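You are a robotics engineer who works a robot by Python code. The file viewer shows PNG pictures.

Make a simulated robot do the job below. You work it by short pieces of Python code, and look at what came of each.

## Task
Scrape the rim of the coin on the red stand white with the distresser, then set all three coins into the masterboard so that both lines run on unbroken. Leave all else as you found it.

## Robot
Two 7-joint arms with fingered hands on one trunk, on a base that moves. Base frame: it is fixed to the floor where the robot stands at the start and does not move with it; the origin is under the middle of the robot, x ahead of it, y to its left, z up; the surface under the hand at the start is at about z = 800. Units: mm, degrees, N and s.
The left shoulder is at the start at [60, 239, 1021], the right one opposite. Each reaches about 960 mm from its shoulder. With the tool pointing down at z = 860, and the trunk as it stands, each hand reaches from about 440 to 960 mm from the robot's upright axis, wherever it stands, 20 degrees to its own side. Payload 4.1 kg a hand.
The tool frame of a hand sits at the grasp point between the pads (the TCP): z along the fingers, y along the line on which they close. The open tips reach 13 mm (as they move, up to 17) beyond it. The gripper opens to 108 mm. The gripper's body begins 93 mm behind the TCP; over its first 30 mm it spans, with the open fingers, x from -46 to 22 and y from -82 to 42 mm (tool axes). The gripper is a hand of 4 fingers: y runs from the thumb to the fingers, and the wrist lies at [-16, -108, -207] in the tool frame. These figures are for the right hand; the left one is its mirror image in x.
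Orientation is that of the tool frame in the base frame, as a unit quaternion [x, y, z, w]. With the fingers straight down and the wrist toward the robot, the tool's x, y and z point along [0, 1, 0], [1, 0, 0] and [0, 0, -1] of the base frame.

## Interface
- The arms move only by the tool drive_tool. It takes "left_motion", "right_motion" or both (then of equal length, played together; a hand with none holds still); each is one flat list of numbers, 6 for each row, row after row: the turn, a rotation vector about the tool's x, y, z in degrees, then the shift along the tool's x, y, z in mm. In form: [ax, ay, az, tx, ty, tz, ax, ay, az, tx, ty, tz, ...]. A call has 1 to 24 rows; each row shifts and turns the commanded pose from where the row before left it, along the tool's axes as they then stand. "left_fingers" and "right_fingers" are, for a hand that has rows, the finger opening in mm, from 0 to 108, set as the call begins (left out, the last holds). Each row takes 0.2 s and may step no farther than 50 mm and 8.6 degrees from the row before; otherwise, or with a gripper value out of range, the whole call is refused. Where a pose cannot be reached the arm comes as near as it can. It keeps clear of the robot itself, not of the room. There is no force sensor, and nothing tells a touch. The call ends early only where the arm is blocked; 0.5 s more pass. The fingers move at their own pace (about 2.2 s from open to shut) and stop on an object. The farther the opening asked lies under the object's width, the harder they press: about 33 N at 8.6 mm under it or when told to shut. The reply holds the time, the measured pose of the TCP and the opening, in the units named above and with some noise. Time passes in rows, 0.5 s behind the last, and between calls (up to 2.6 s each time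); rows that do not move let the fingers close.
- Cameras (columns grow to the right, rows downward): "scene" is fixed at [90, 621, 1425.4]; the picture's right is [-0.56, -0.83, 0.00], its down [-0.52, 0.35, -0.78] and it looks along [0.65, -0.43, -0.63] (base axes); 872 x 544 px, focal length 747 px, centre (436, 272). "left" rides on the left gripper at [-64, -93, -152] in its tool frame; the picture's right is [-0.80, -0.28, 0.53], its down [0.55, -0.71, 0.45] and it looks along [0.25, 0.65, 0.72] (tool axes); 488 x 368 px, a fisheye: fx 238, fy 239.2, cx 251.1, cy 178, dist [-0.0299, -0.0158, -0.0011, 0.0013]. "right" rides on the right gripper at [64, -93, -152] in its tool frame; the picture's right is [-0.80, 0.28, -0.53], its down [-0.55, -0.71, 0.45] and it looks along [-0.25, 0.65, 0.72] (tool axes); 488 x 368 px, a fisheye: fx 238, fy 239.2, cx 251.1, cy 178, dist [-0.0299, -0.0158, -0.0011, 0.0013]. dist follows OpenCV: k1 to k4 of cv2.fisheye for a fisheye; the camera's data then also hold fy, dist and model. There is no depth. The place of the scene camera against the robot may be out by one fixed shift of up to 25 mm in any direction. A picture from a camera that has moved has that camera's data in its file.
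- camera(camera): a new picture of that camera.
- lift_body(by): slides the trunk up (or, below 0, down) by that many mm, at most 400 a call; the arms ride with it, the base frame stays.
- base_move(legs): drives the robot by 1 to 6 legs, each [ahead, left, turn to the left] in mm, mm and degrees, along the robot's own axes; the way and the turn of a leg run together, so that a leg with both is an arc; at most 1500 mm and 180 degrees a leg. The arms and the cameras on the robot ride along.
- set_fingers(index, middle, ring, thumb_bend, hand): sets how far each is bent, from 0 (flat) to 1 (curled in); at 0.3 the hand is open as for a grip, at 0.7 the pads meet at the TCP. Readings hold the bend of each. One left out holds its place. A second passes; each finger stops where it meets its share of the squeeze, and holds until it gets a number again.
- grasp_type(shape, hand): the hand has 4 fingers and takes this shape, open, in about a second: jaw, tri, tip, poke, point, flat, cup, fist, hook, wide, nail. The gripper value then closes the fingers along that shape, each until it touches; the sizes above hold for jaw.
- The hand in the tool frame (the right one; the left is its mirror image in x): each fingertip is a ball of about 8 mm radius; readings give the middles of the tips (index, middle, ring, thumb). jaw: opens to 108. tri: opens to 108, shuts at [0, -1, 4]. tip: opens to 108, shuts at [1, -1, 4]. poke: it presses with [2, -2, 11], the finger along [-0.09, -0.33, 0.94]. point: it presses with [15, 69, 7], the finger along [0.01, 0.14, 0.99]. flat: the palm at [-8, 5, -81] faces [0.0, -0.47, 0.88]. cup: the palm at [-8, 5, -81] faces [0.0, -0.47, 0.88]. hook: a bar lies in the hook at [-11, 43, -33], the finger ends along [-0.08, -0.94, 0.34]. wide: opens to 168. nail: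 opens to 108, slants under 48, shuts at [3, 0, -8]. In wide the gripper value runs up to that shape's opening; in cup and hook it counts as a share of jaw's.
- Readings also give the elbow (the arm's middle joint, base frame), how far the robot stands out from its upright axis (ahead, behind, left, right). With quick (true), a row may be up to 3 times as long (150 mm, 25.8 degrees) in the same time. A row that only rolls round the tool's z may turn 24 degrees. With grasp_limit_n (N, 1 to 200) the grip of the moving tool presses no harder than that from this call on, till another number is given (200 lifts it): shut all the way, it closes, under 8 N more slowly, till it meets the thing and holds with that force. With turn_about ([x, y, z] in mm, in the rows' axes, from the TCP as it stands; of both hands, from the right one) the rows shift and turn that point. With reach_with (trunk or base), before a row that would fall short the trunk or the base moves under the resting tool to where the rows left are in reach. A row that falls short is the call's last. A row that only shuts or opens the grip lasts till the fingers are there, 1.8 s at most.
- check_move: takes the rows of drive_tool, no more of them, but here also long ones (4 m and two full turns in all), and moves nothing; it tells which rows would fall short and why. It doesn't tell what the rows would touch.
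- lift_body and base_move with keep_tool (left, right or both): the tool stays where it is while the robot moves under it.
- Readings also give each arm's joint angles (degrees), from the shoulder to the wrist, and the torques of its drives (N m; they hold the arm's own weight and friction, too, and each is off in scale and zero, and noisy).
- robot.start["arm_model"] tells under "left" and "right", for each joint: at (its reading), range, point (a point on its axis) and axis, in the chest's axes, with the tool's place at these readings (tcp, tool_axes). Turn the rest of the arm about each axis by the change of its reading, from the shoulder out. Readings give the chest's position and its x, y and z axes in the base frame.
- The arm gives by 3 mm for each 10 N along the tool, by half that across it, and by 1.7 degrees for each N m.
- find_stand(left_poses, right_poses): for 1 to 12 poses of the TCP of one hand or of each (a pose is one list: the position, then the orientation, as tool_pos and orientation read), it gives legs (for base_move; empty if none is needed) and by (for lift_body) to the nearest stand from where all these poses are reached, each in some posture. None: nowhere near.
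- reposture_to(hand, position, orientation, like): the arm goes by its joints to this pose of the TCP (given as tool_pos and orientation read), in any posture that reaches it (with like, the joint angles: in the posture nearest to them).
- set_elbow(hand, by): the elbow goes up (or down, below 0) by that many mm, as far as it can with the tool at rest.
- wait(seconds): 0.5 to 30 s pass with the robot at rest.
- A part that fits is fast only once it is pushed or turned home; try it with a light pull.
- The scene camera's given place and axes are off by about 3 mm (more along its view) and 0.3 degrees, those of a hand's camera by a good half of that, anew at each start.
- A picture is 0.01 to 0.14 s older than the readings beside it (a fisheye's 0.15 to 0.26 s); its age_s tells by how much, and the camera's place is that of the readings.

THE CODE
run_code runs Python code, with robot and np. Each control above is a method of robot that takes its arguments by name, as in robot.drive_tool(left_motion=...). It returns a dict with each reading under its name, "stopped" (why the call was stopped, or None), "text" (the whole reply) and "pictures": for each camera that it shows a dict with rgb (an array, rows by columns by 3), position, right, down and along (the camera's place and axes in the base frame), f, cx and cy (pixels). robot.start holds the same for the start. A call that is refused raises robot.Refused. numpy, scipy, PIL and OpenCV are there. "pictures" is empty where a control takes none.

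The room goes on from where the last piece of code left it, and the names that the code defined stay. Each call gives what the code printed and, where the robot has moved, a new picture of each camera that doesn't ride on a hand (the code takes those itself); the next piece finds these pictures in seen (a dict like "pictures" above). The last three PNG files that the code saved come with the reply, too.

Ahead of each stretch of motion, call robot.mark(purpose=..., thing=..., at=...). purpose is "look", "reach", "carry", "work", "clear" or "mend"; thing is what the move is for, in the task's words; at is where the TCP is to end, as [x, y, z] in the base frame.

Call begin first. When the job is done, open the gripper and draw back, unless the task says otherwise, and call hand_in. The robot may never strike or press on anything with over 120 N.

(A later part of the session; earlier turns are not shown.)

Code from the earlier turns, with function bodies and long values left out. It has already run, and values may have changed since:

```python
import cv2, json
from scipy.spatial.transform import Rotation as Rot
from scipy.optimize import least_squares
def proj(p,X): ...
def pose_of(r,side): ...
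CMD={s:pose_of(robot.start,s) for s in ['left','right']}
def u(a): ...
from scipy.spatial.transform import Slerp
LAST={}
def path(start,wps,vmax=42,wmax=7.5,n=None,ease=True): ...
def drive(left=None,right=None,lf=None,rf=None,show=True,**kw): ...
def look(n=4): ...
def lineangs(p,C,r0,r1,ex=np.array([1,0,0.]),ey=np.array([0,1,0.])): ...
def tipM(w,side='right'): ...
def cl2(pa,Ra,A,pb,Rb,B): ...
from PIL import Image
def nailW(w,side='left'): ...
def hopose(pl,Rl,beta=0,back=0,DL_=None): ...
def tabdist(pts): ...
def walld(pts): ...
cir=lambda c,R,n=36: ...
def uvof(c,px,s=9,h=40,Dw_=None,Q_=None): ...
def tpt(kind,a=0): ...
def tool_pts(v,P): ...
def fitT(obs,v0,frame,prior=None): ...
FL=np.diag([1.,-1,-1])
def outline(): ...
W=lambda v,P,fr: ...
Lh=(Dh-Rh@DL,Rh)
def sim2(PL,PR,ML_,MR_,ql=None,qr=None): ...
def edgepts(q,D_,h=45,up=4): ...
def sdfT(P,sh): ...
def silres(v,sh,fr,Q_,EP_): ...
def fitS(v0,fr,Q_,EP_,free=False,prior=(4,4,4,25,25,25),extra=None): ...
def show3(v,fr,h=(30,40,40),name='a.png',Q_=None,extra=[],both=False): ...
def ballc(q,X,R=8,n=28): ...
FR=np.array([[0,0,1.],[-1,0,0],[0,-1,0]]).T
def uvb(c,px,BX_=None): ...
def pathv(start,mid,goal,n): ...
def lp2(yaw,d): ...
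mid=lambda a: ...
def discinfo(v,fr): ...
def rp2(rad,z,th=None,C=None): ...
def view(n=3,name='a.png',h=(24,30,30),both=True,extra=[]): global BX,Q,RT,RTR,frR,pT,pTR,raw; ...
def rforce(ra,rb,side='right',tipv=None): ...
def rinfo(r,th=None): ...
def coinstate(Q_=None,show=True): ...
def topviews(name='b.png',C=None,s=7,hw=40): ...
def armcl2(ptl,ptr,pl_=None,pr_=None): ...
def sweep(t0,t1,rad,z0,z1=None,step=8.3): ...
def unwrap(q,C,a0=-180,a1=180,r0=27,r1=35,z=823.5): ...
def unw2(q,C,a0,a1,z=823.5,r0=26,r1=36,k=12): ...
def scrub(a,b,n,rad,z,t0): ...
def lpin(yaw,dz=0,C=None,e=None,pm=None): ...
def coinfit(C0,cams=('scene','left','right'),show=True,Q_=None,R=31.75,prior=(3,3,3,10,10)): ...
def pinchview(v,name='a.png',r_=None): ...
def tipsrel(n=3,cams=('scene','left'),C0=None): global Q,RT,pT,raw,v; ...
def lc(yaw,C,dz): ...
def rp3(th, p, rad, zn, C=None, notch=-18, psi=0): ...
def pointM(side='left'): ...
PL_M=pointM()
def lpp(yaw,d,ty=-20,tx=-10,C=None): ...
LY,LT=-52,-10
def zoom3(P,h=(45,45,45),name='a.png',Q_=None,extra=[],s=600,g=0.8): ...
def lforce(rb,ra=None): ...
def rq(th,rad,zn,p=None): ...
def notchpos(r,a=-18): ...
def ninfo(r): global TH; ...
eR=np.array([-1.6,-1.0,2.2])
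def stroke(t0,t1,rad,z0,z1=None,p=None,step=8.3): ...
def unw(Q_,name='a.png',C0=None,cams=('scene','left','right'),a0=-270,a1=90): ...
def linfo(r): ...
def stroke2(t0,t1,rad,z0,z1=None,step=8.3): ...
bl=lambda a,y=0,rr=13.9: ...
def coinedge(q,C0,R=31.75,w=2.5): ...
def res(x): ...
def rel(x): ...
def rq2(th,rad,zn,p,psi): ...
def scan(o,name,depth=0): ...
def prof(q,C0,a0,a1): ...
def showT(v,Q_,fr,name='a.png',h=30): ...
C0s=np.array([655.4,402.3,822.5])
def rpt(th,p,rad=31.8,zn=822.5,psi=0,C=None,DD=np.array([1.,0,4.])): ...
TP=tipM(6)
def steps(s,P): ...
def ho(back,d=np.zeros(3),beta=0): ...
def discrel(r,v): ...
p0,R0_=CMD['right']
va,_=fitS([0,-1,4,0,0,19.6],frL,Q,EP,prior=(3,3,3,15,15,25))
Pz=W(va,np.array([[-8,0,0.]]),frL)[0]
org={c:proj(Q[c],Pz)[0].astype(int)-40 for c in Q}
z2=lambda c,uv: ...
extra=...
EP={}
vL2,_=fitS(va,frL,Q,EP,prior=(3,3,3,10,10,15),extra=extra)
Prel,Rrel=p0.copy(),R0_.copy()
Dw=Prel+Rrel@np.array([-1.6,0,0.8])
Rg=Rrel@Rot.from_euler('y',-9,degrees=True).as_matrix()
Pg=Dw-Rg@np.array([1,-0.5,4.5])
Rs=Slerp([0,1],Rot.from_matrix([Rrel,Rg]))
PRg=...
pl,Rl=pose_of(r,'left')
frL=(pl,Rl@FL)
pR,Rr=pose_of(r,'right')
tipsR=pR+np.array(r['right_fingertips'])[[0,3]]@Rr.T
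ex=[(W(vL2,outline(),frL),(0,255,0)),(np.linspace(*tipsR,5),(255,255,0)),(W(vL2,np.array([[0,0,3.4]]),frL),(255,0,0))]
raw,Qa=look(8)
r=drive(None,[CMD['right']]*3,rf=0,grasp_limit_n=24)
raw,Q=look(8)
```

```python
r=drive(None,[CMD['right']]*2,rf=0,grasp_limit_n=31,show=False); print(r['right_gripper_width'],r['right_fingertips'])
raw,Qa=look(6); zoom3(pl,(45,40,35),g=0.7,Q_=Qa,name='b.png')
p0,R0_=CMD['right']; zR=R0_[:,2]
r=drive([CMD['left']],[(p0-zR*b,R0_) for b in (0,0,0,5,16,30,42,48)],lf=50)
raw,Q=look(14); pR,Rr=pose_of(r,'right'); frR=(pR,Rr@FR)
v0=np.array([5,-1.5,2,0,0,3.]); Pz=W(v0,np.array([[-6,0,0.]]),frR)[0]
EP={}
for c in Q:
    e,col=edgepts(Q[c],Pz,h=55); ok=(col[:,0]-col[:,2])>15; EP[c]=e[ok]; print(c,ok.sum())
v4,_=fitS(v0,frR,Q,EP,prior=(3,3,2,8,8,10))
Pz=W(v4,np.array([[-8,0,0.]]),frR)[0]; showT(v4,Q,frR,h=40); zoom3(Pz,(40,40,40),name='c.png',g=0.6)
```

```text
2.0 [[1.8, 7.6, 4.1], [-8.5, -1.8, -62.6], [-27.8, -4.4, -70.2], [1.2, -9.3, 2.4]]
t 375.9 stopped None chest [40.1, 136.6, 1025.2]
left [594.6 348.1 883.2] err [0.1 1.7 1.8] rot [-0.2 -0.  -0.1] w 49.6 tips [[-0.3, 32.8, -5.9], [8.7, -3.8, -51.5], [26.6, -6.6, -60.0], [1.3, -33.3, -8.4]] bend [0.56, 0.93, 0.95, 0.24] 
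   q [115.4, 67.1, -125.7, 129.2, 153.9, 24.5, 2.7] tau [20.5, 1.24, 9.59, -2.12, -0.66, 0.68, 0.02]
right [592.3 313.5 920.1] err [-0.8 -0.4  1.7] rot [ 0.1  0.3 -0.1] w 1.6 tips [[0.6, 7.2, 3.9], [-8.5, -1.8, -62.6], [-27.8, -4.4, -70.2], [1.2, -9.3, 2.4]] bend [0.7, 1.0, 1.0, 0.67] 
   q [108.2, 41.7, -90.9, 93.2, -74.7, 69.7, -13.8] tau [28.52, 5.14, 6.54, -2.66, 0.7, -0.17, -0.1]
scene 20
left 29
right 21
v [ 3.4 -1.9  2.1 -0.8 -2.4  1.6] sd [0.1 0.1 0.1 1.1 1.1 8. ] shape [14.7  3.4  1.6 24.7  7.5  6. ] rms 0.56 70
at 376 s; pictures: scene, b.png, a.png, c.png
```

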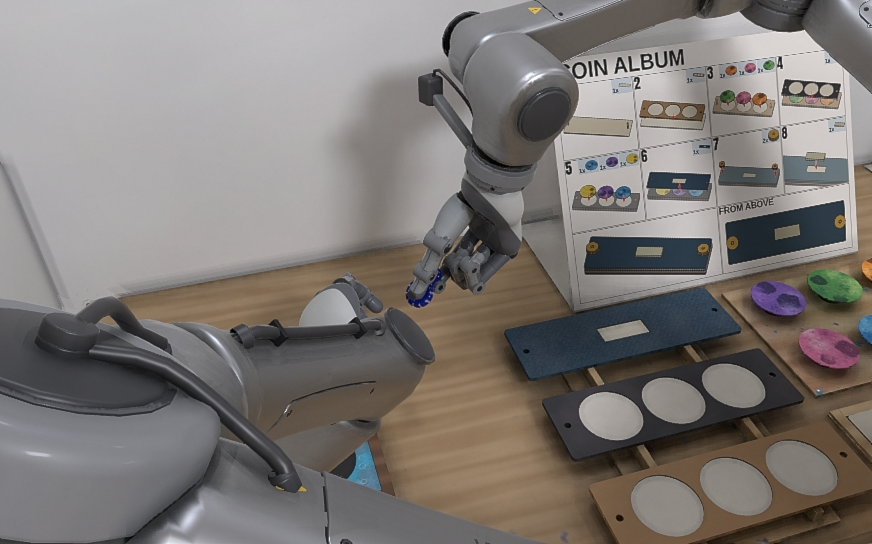

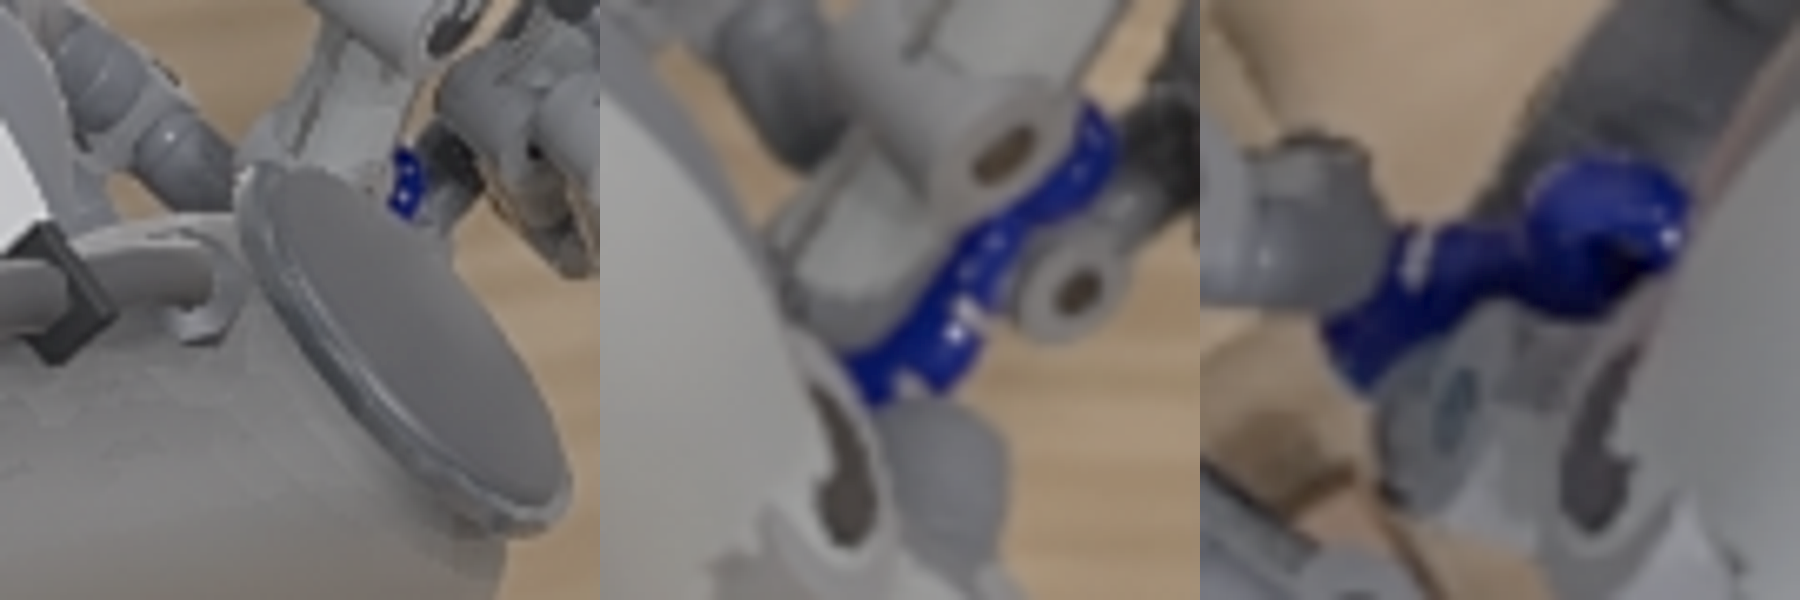

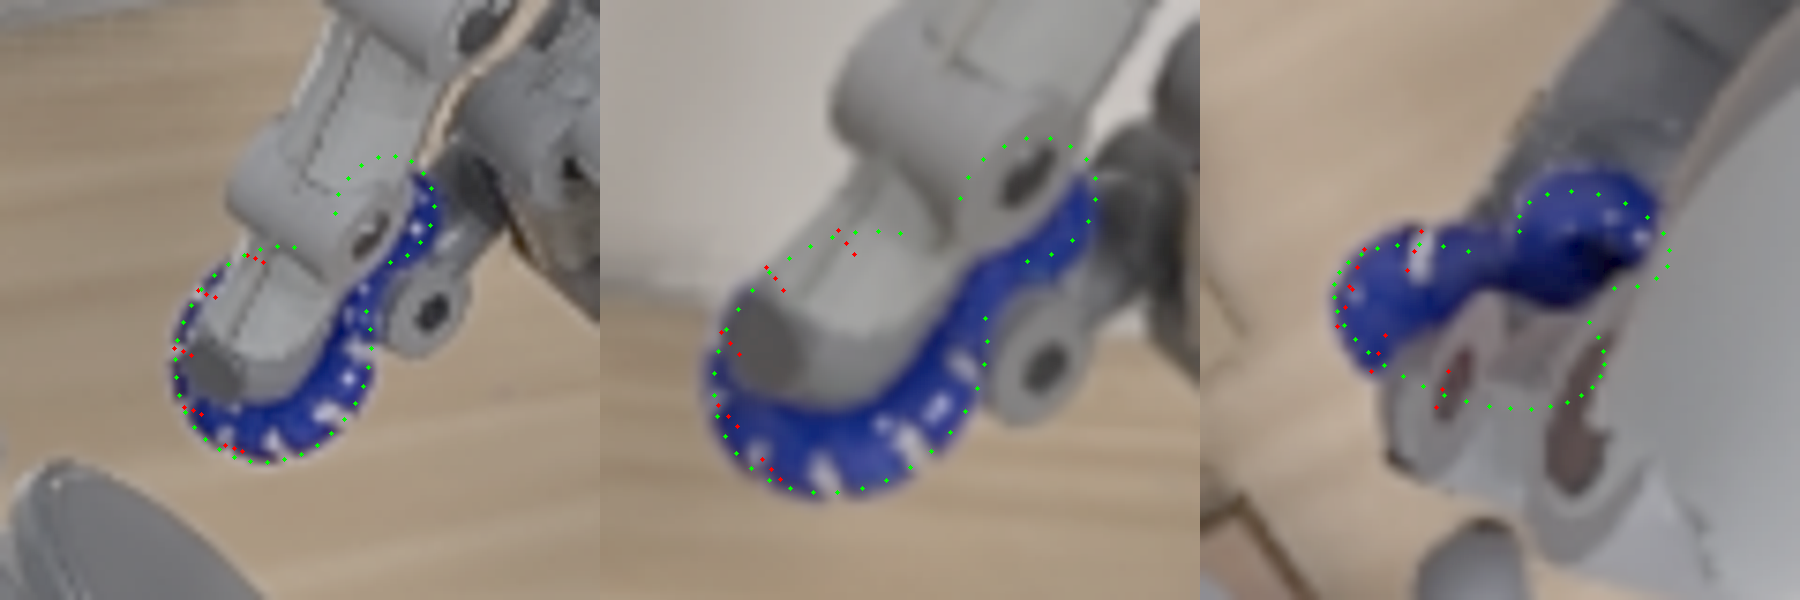

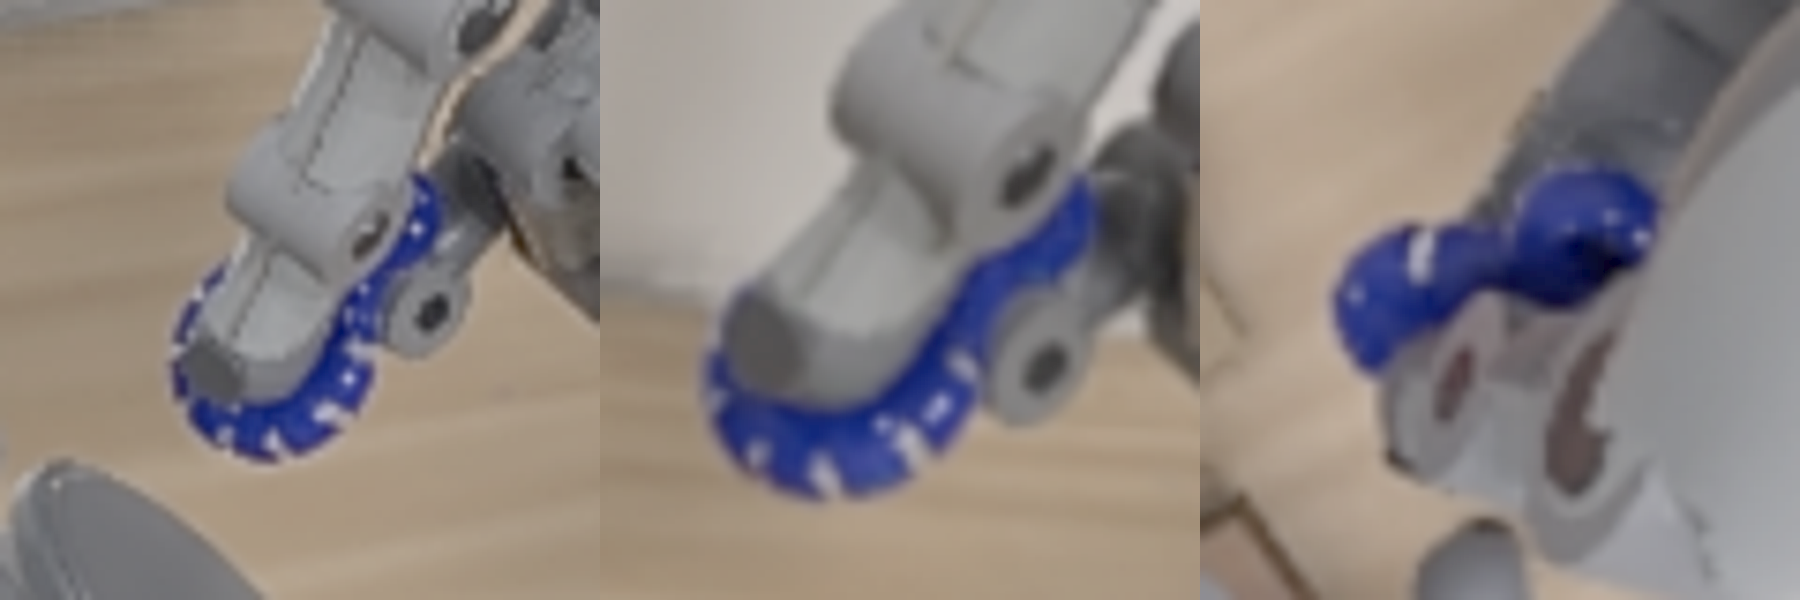

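```python
org={c:proj(Q[c],Pz)[0].astype(int)-40 for c in Q}
obs={'scene':[(bl(18,2.3,13.1),(225,437)),(bl(54,2.0,13.2),(273,442)),(bl(90,1.6,13.4),(327,413))],'left':[(bl(18,2.3,13.1),(158,455)),(bl(54,1.8,13.3),(223,473)),(bl(90,1.2,13.5),(306,445)),(bl(126,1.2,13.5),(362,362))],'right':[(bl(-126,0.5,13.8),(222,255)),(bl(-90,2.0,13.4),(152,295))]}
extra=[(Q[c],P_,(np.array(uv)+0.5)/7.5-0.5+org[c],0.5) for c in obs for P_,uv in obs[c]]
v4,_=fitS(v4,frR,Q,EP,prior=(3,3,2,8,8,10),extra=extra)
for q,P_,uv,w in extra: print((proj(q,W(v4,P_[None],frR))[0]-uv).round(1),end=' ')
showT(v4,Q,frR,h=40)
print(); print(coinfit([652.8,404.8,823.5],('right',),prior=(3,3,0.01,0.01,0.01)))
```

```text
v [ 3.5 -1.9  2.2 -1.  -1.9 -2.5] sd [0.1 0.1 0.1 1.  0.8 0.8] shape [14.7  3.4  1.6 24.7  7.5  6. ] rms 0.57 70
[-0.4  0.1] [0.3 0.3] [-0.1  0.4] [ 0.3 -0.7] [ 1.1 -0.4] [ 0.6 -0.3] [-0.2  1.8] [-0.2  0.2] [ 0.8 -1.7] 
coin top centre [646.3 414.2 823.5] tilt [ 0. -0.] n [41] med 0.1
[646.3 414.2 823.5   0.   -0. ]
at 376 s; pictures: a.png
```

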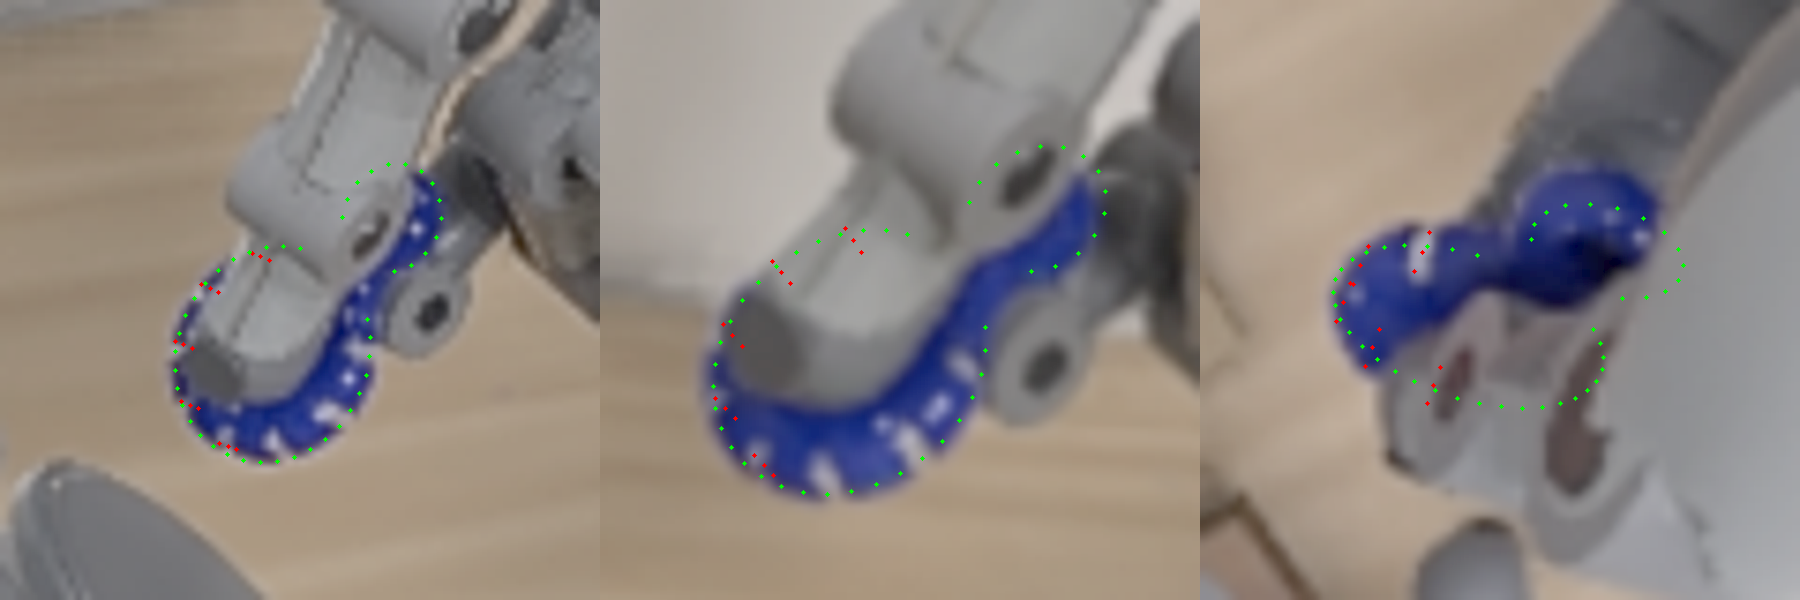

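```python
vR4=np.array([3.5,-1.7,2.0,-1.0,-2.0,0.5]); Rd=FR@Rot.from_rotvec(np.radians(vR4[3:])).as_matrix(); Dd=FR@vR4[:3]
NT=-54; PP=55
def rq(th,rad,zn,p=None,psi=0):
    P_,R_=rp3(th,PP if p is None else p,rad,zn,notch=NT,psi=psi); return P_-eR,R_
def notchpos(r,a=None):
    a=NT if a is None else a
    p,Rm=pose_of(r,'right'); return p+Rm@(Dd+Rd@(15*np.array([np.cos(np.radians(a)),np.sin(np.radians(a)),0])))
eR=np.array([-1.2,-0.8,2.0]); LY=-60
CC=np.array([652.8,404.8,822.5])
gl=lpp(LY,-22,LT); gr=rq(-120,31.8+22,822.5+16)
Ls=Slerp([0,1],Rot.from_matrix([CMD['left'][1],gl[1]]))
PL=path(CMD['left'],[(np.array([600,400,892.]),Ls(0.5).as_matrix()),gl],n=12)
PR=[CMD['right']]*4+path(CMD['right'],[gr],n=10)
print(steps('left',PL),steps('right',PR))
ql,qr=sim2(PL,PR,PL_M,TP)
print(cl2(*Lh,PL_M,*CMD['right'],TP))
```

```text
(np.float64(5.9), np.float64(21.4)) (np.float64(7.1), np.float64(10.8))
0 e 0 0 m 12 45 hh 33.3 thumb thumb env 65.6 coinR 79.4 album card 173 tab 187 wall 156 arms 318
1 e 0 0 m 16 45 hh 38.0 thumb thumb env 70.4 coinR 79.4 album card 173 tab 196 wall 152 arms 322
2 e 0 0 m 19 45 hh 46.0 thumb thumb env 74.0 coinR 79.4 album card 173 tab 190 wall 143 arms 327
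3 e 0 0 m 21 45 hh 48.5 index thumb env 75.9 coinR 79.4 album card 173 tab 199 wall 132 arms 333
4 e 0 0 m 24 45 hh 47.7 index thumb env 77.2 coinR 76.2 album card 177 tab 207 wall 119 arms 334
5 e 0 0 m 27 45 hh 46.1 index thumb env 78.2 coinR 69.9 album card 183 tab 215 wall 112 arms 331
6 e 0 0 m 31 46 hh 45.6 index thumb env 76.6 coinR 62.1 album card 192 tab 221 wall 108 arms 327
7 e 0 0 m 30 46 hh 46.6 index thumb env 70.3 coinR 55.2 album card 201 tab 221 wall 107 arms 329
8 e 0 0 m 29 46 hh 48.8 index thumb env 59.6 coinR 49.5 album card 210 tab 218 wall 107 arms 334
9 e 0 0 m 29 46 hh 52.9 index thumb env 42.6 coinR 45.2 album card 219 tab 212 wall 106 arms 343
10 e 0 0 m 30 44 hh 56.5 index thumb env 28.5 coinR 42.6 album card 227 tab 206 wall 103 arms 351
11 e 0 0 m 30 42 hh 56.5 index thumb env 21.6 coinR 37.8 plank card 234 tab 203 wall 101 arms 355
12 e 0 0 m 30 40 hh 54.5 index thumb env 21.6 coinR 29.3 plank card 240 tab 203 wall 101 arms 356
13 e 0 0 m 30 40 hh 53.9 index thumb env 21.6 coinR 25.4 plank card 242 tab 203 wall 101 arms 358
(np.float64(31.7), 'thumb', 'thumb')
at 376 s; pictures: none, as the robot has not moved
```

```python
robot.mark(purpose='reach',thing='coin on the red stand',at=[float(x) for x in gl[0]])
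r=robot.grasp_type(shape='point',hand='left'); LAST['r']=r
r=drive(PL,PR)
raw,Q=look(10)
for c in ('scene','left','right'):
    v=coinfit([651,408,823.5],(c,),prior=(5,5,0.01,0.01,0.01),show=False); v=coinfit(v[:3],(c,),prior=(5,5,0.01,0.01,0.01)); print(lineangs(Q[c],v[:3],27,30))
zoom3(CC+15*u(-120),(55,50,50))
```

```text
t 380.8 stopped None chest [41.3, 138.3, 1025.3]
left [630.  468.1 839.4] err [ 0.4 -1.4  0.8] rot [-0.3 -0.   0. ] w 0.0 tips [[-15.8, 67.4, 0.0], [10.7, -7.8, -60.4], [27.1, -9.2, -67.2], [-11.1, 34.0, -28.9]] bend [0.27, 0.99, 1.0, 0.99] 
   q [80.0, 68.3, -76.1, 94.8, 133.8, -50.2, -40.4] tau [23.1, 9.0, 12.63, -0.69, 0.1, 0.42, 0.15]
right [619.4 342.5 840. ] err [-0.1  0.4  1.3] rot [ 0.1  0.1 -0.1] w 1.6 tips [[2.4, 7.6, 3.6], [-8.5, -1.8, -62.6], [-27.8, -4.4, -70.2], [1.2, -9.3, 2.4]] bend [0.7, 1.0, 1.0, 0.67] 
   q [117.8, 23.0, -107.2, 101.8, -117.9, 71.3, -10.2] tau [26.89, 6.97, 4.25, -3.42, -0.42, 0.74, 0.04]
coin top centre [645.3 414.5 823.5] tilt [-0. -0.] n [112] med 0.2
{'navy': [-39.5, 122.6], 'orange': [33.3, 149.1]}
coin top centre [646.1 414.9 823.5] tilt [-0. -0.] n [84] med 0.2
{'navy': [-39.9, 44.6, 123.2], 'orange': [149.6]}
coin top centre [645.8 415.4 823.5] tilt [ 0. -0.] n [104] med 0.21
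{'navy': [-38.8, -5.3, 122.6], 'orange': [33.9, 149.3]}
at 381 s; pictures: scene, a.png
```

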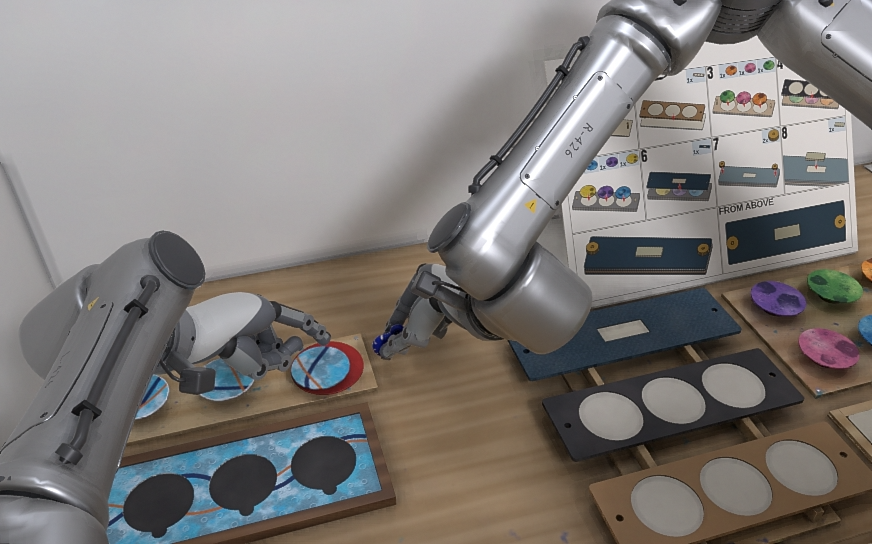

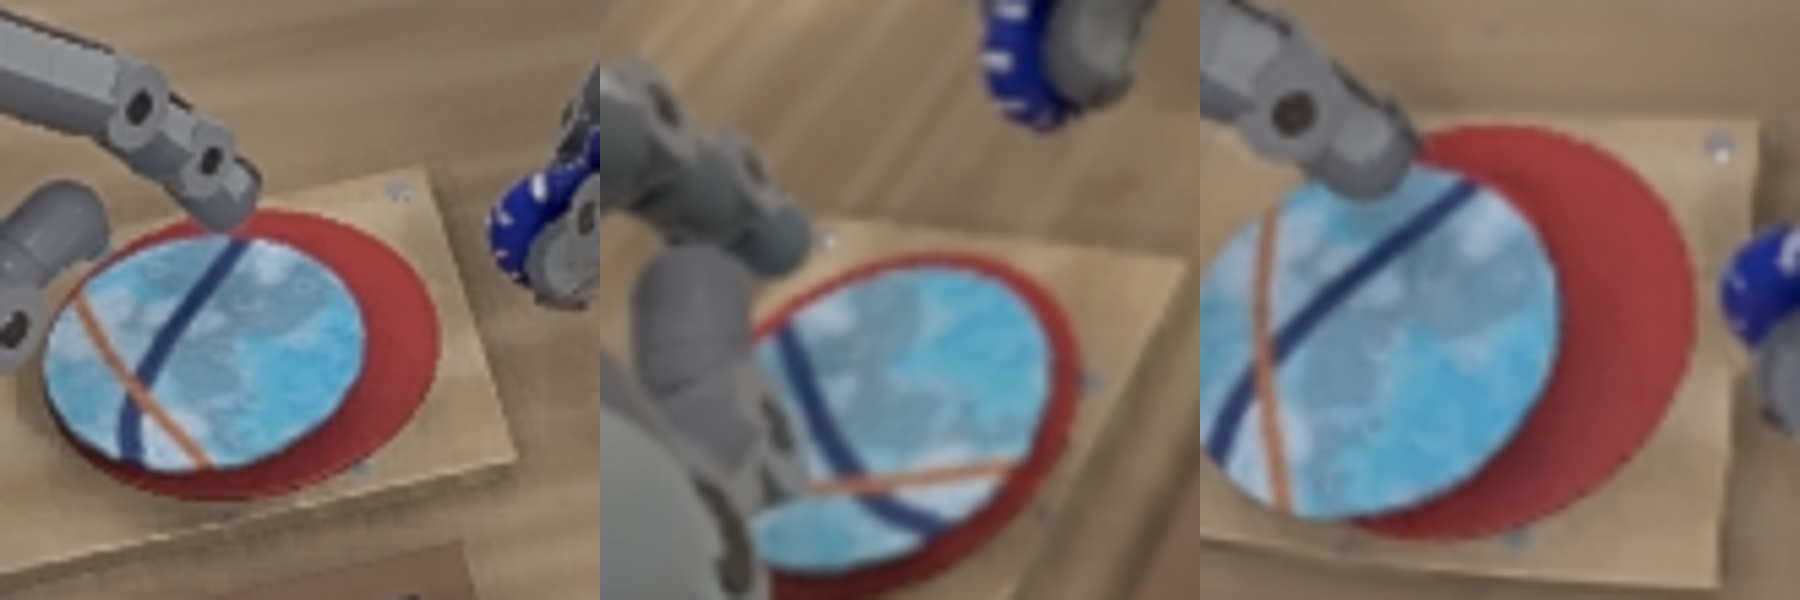

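```python
rLfree=LAST['r']; Cc=np.array([645.7,414.9,822.5]); dv=C0s-Cc; e_=dv/np.linalg.norm(dv)
p,Rm=pose_of(r,'left'); print('ball free',p+Rm@np.array(r['left_fingertips'][0]),'cmd',CC)
A0=Cc+4*e_+[0.8,1.5,0]
robot.mark(purpose='mend',thing='coin on the red stand',at=[float(x) for x in lpp(LY,8,LT,C=A0+dv)[0]])
P=[lpp(LY,d,LT,C=CC+(A0-CC)*k) for d,k in ((-16,0.6),(-8,1),(-2,1),(2,1),(5,1),(8,1))]+[lpp(LY,8,LT,C=A0+dv*k) for k in (0.1,0.3,0.55,0.8,0.95,1)]
r=drive(P,None,grasp_limit_n=200,show=False); linfo(r); print(r['left_fingertips'][0])
raw,Q=look(8)
def coinxy(C0,Q_=None,show=True):
    Q_=Q_ or Q; o=[]
    for c in ('scene','left','right'):
        try:
            v=coinfit([C0[0],C0[1],823.5],(c,),prior=(5,5,0.01,0.01,0.01),show=False,Q_=Q_); v=coinfit(v[:3],(c,),prior=(5,5,0.01,0.01,0.01),show=False,Q_=Q_); o.append(v[:2])
            if show: print(c,v[:2].round(1),lineangs(Q_[c],v[:3],27,30))
        except Exception as e: print(c,'fail')
    return np.r_[np.median(o,0),822.5]
CC=coinxy(C0s); print(CC)
zoom3(CC+15*u(-120),(55,50,50))
```

```text
ball free [651.5 403.9 854. ] cmd [652.8 404.8 822.5]
   ball [656.9 403.  827.8] F [ 2.4 -3.1 -8.9] bend 0.28 tcp [634.6 465.9 812.7]
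[-14.3, 66.9, 0.4]
scene [652.2 405.5] {'navy': [-39.2, 4.4, 35.0, 73.3, 122.3], 'orange': [31.6, 149.3]}
left [652.3 405.4] {'navy': [-37.6, 2.6, 50.1, 100.2, 123.5], 'orange': [149.6]}
right [653.7 406. ] {'navy': [-38.9, 44.1, 121.8], 'orange': [148.5]}
[652.3 405.5 822.5]
at 384 s; pictures: scene, a.png
```

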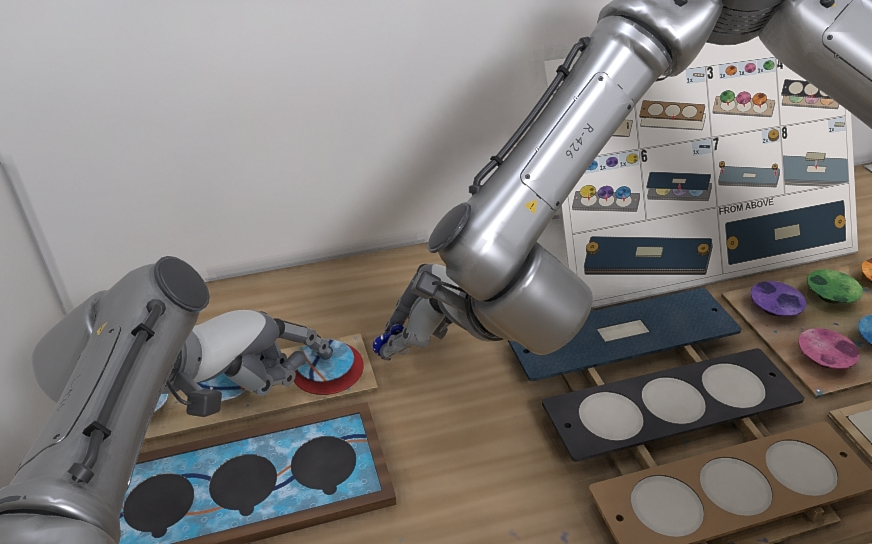

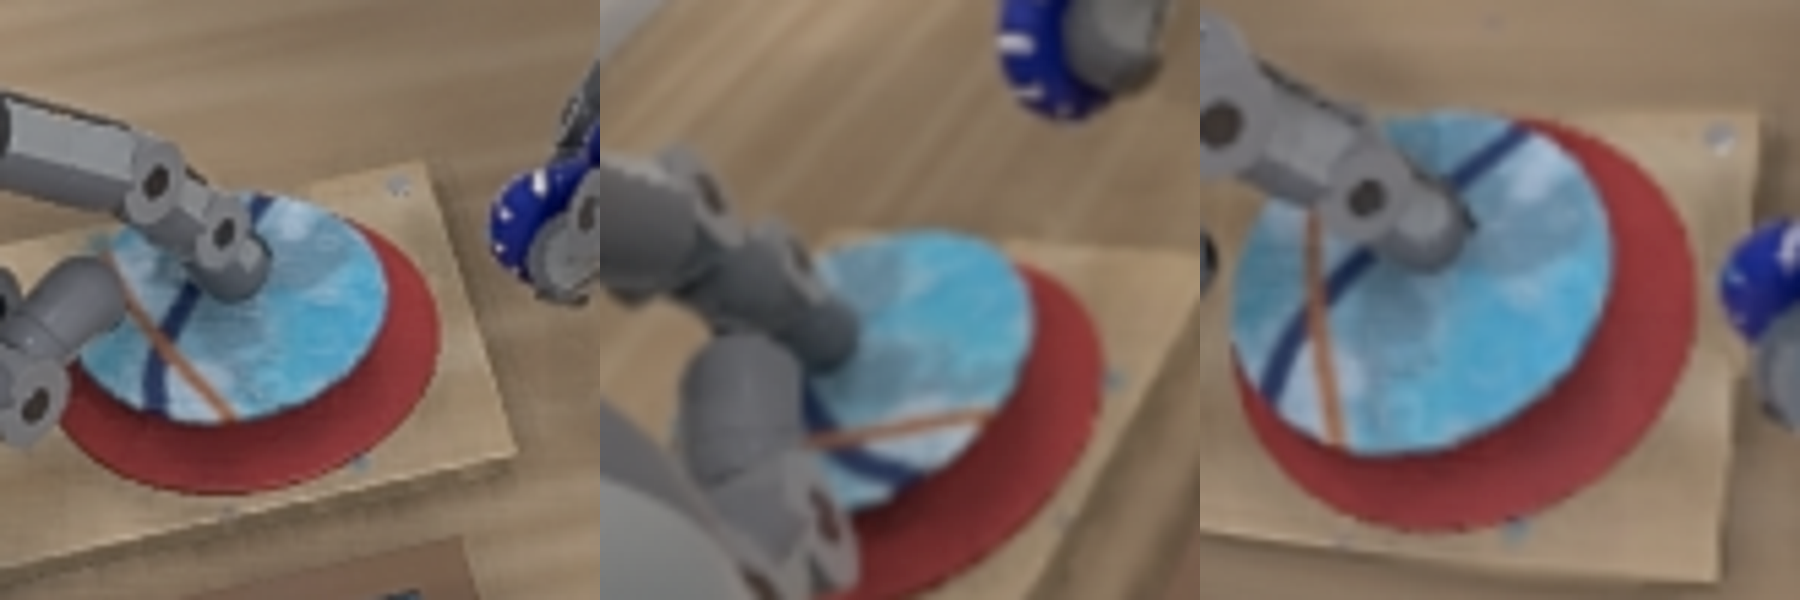

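```python
PP=57; Cpin=A0+dv-1.5*e_
g=rq(-122,29.5,824)
robot.mark(purpose='work',thing='rim of the coin on the red stand',at=[float(x) for x in g[0]])
PR=path(CMD['right'],[rq(-121,39,825),rq(-122,35,824)],n=6)
r=drive([lpp(LY,d,LT,C=Cpin) for d in (11,16,21,26,30,33)],PR,show=False); rRfree=r; ninfo(r); linfo(r)
raw,Q=look(8); CC=coinxy(CC); print(CC)
pR,Rr=pose_of(r,'right'); frR=(pR,Rr@FR); showT(vR4,Q,frR,h=35)
```

```text
notch r 35.6 th -125.2 z 823.8 err [ 2.  -2.4  1.9] F [0. 0. 0.] tips [[2.4, 7.6, 3.6], [-8.5, -1.8, -62.6], [1.2, -9.3, 2.4]] w 1.6
   ball [662.1 396.7 827. ] F [  3.3  -2.7 -29.6] bend 0.22 tcp [636.8 465.4 800.6]
scene [656.4 399.1] {'navy': [-39.5, 12.5, 122.6], 'orange': [32.5, 149.5]}
left [659.7 397.6] {'navy': [-34.8, 59.6, 121.7], 'orange': [33.9, 148.4]}
right [656.4 398.4] {'navy': [-39.0, 49.5, 122.0], 'orange': [149.1]}
[656.4 398.4 822.5]
at 386 s; pictures: scene, a.png
```

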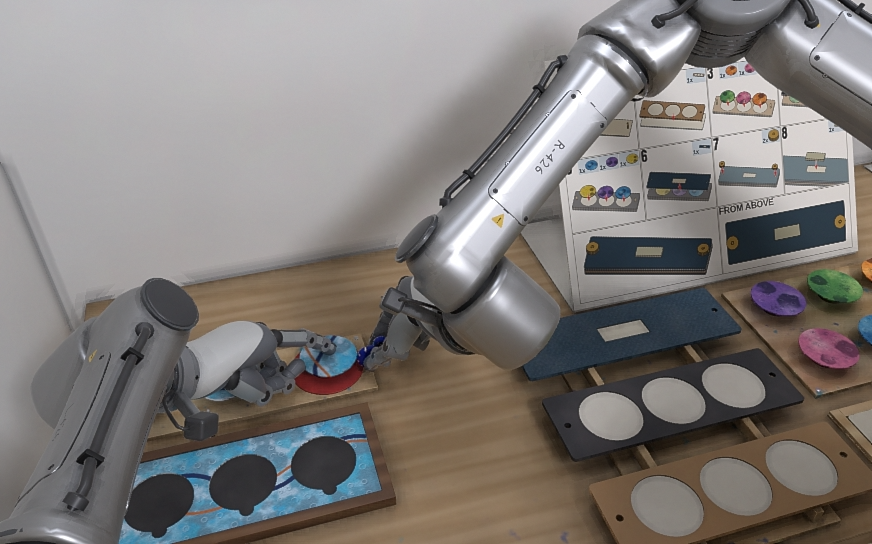

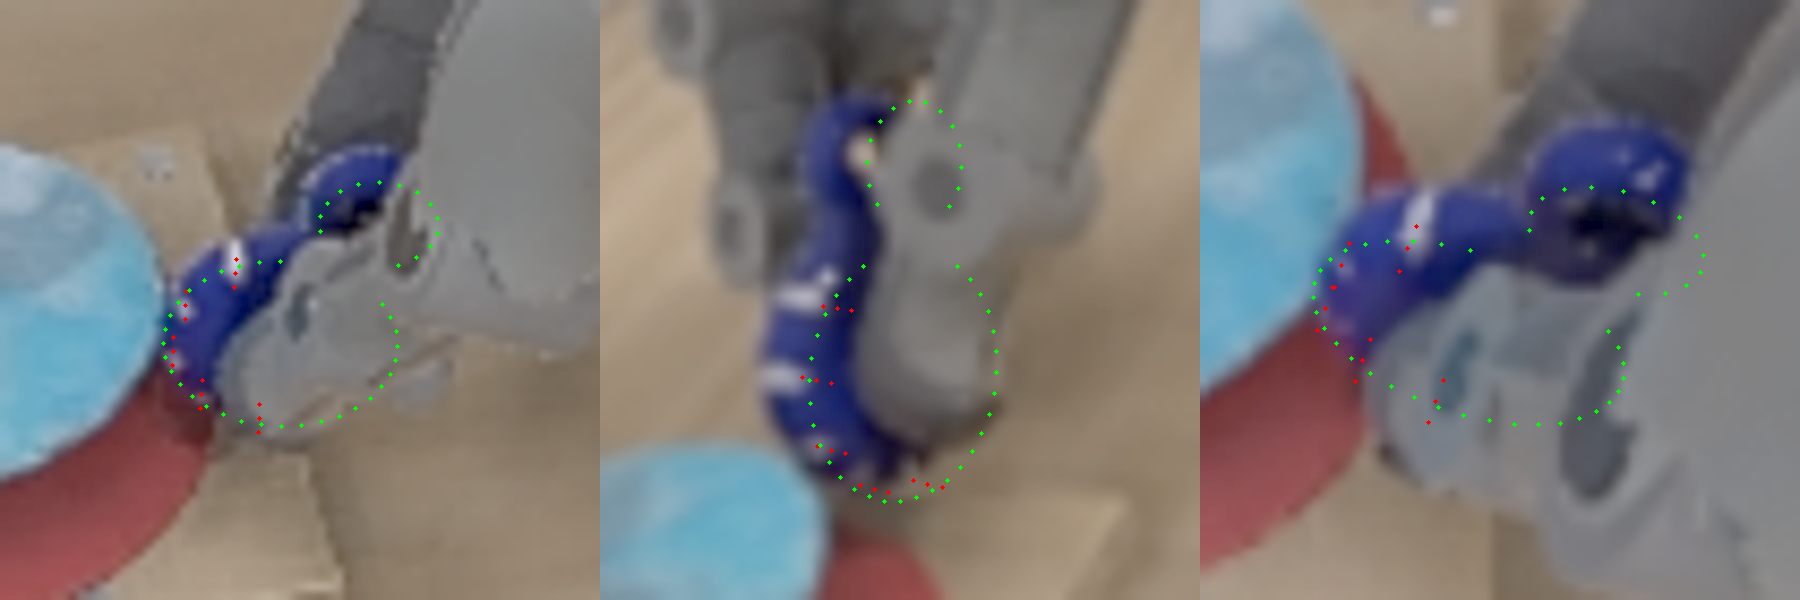

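```python
def fitTool(v0,r,Q_,show=True,cams=('scene','right')):
    pR,Rr=pose_of(r,'right'); fr=(pR,Rr@FR); Pz=W(v0,np.array([[-6,0,0.]]),fr)[0]; EP={}
    for c in cams:
        e,col=edgepts(Q_[c],Pz,h=45)
        if len(e):
            ok=((col[:,0]-col[:,2])>15)|((col[:,2]-col[:,0]>40)&(col[:,1]>100))
            d=proj(Q_[c],W(v0,np.array([[-25,0,0.]]),fr))[0]; ok|=(np.linalg.norm(e-d,axis=1)<16)&(e[:,1]<d[1]-3)&(e[:,0]<d[0]+6)
            EP[c]=e[ok]
    v,_=fitS(v0,fr,Q_,EP,prior=(1.5,1.5,1.5,10,10,10))
    if show: showT(v,Q_,fr,h=35)
    return v
v5=fitTool(vR4,r,Q); print(r['right_fingertips'],r['right_bend'])
```

```text
v [ 7.1 -1.2 -1.8 -0.3 -4.   1.6] sd [0.  0.1 0.8 4.5 2.7 1.9] shape [14.7  3.4  1.6 24.7  7.5  6. ] rms 0.59 31
[[2.4, 7.6, 3.6], [-8.5, -1.8, -62.6], [-27.8, -4.4, -70.2], [1.2, -9.3, 2.4]] [0.7, 1.0, 1.0, 0.67]
at 386 s; pictures: a.png
```

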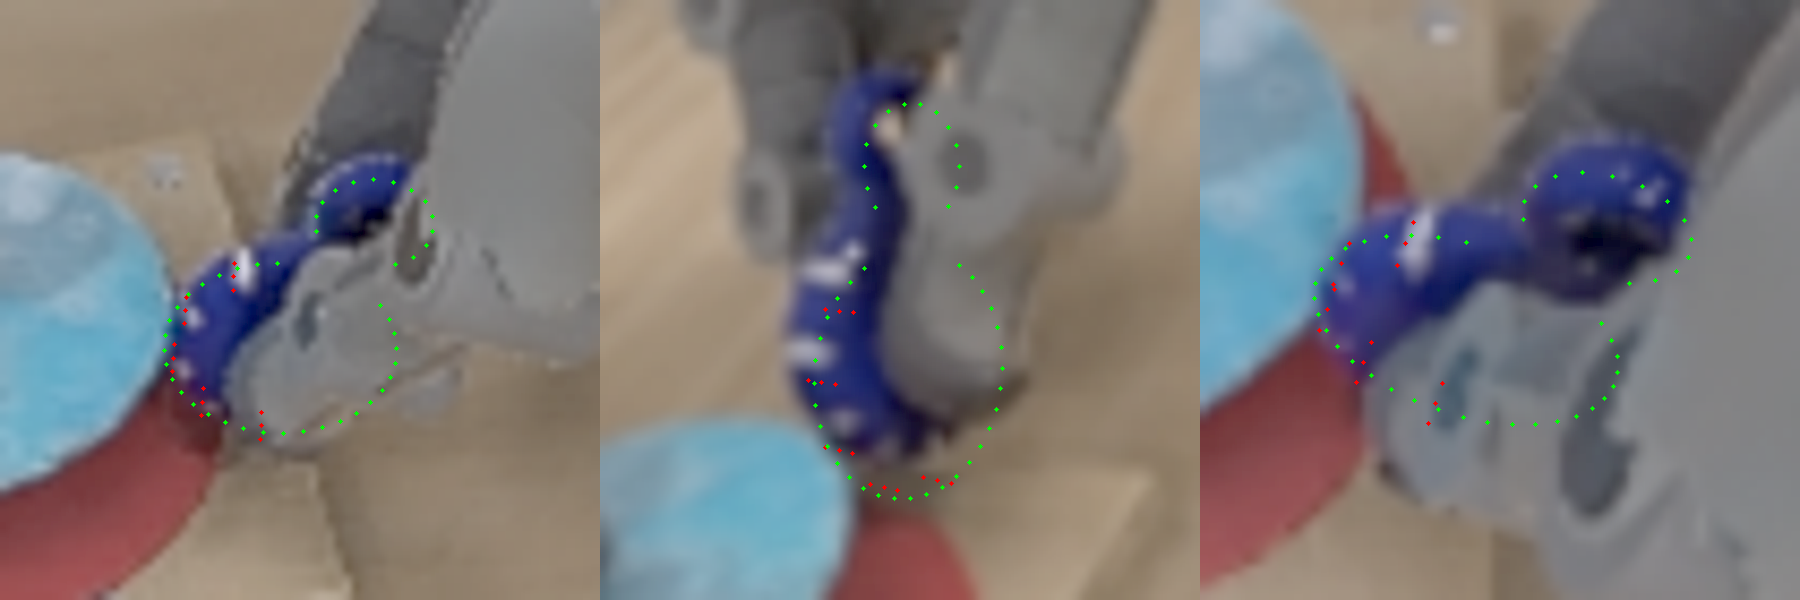

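```python
QR0=extra[-1][0]
def cmpR(qs,name='a.png'):
    ims=[]
    for q in qs:
        a=np.array(Image.fromarray(q['rgb']).crop((215,190,285,250)).resize((840,720),Image.BICUBIC)); a=(255*(a/255.)**0.6).astype(np.uint8).copy()
        for x in range(0,840,120):
            for y in range(0,720,120): cv2.drawMarker(a,(x,y),(255,255,0),cv2.MARKER_CROSS,7,1)
        ims.append(a)
    Image.fromarray(np.hstack(ims)).save(name)
cmpR([QR0,Q['right']])
```

```text
at 386 s; pictures: a.png
```

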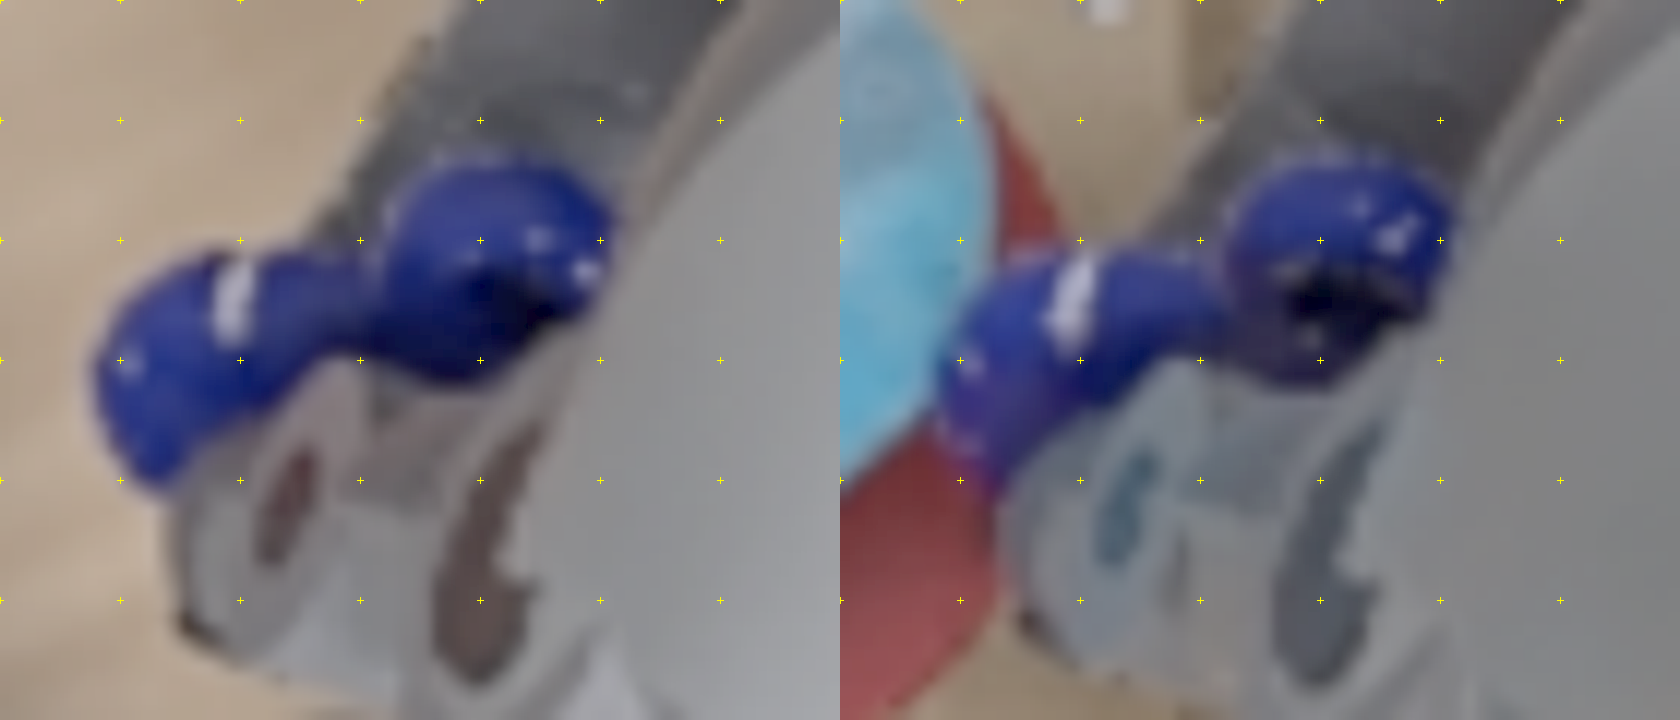

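```python
frA=frR_A=(pose_of(LAST['r'],'right')[0],None)
pR,Rr=pose_of(r,'right'); frB=(pR,Rr@FR)
qa=QR0; RA=np.stack([qa['right'],qa['down'],qa['along']],1); RB=np.stack([Q['right']['right'],Q['right']['down'],Q['right']['along']],1)
RrA=RA@RB.T@Rr; pA=qa['position']+RrA@Rr.T@(pR-Q['right']['position']); frA=(pA,RrA@FR); print(pA)
PzB=W(vR4,np.array([[-8,0,0.]]),frB)[0]; oB={c:proj(Q[c],PzB)[0].astype(int)-35 for c in Q}
zb=lambda c,uv:(np.array(uv)+0.5)/(600/70)-0.5+oB[c]; zr=lambda uv:(np.array(uv)+0.5)/12-0.5+[215,190]
FT=[(q,frA,P_,uv,('As' if q['rgb'].shape[1]==872 else ('Al' if q is not QR0 else 'r'))) for q,P_,uv,w in extra[:7]]
FT+=[(Q['right'],frB,bl(-126,0.4,13.8),zr((235,305)),'r'),(Q['right'],frB,bl(-90,2.0,13.4),zr((130,362)),'r'),(Q['right'],frB,np.array([-24.7,0,2.6]),zr((503,293)),'r')]
FT+=[(Q['scene'],frB,bl(-126,0.3,13.8),zb('scene',(235,260)),'Bs'),(Q['scene'],frB,bl(-90,1.8,13.5),zb('scene',(183,310)),'Bs'),(Q['scene'],frB,bl(-54,2.3,13.2),zb('scene',(174,362)),'Bs'),(Q['scene'],frB,bl(-18,2.3,13.2),zb('scene',(203,398)),'Bs'),(Q['scene'],frB,np.array([-24.7,0,2.2]),zb('scene',(368,205)),'Bs')]
FT+=[(Q['left'],frB,bl(-126,0.3,13.8),zb('left',(200,297)),'Bl'),(Q['left'],frB,bl(-90,0.3,13.8),zb('left',(180,376)),'Bl'),(Q['left'],frB,bl(-54,0.8,13.8),zb('left',(215,446)),'Bl'),(Q['left'],frB,np.array([-24.7,0,0]),zb('left',(264,152)),'Bl')]
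keys=['As','Al','Bs','Bl','r']; sg={'As':1.2,'Al':2,'Bs':1.2,'Bl':3.5,'r':1.0}
def res(x):
    o=[(proj(q,W(x[:6],P_[None],fr))[0]+x[6+2*keys.index(k):8+2*keys.index(k)]-uv)/0.45 for q,fr,P_,uv,k in FT]
    o+=[x[6+2*i:8+2*i]/sg[k] for i,k in enumerate(keys)]; o.append([(x[2]-1.0)/0.7])
    return np.concatenate(o)
s=least_squares(res,np.r_[vR4,np.zeros(10)],loss='soft_l1'); print(s.x.round(1)); print(np.sqrt(np.diag(np.linalg.inv(s.jac.T@s.jac)))[:6].round(1)); print((s.fun[:2*len(FT)]*0.45).round(1))
vR5=s.x[:6]; showT(vR5,Q,frB,h=35)
```

```text
[591.3 315.6 922. ]
[ 3.9 -1.7  0.7  1.9 -9.3  2.7  0.2  0.  -0.5  1.3 -0.2 -0.3 -2.4 -1.5  0.5 -0.3]
[0.9 0.8 0.6 3.8 2.  0.8]
[-0.6  0.3  0.4 -0.   0.  -0.3 -0.6  0.   0.8 -0.3  0.5 -0.4 -0.6  2.  -0.7 -0.1  0.1  0.   0.2  0.1 -0.6 -0.   0.1 -0.6  0.2 -0.4  0.1  0.7  0.   0.5 -0.   0.4  0.8 -0.4 -0.3 -0.5 -0.1  0.5]
at 386 s; pictures: a.png
```

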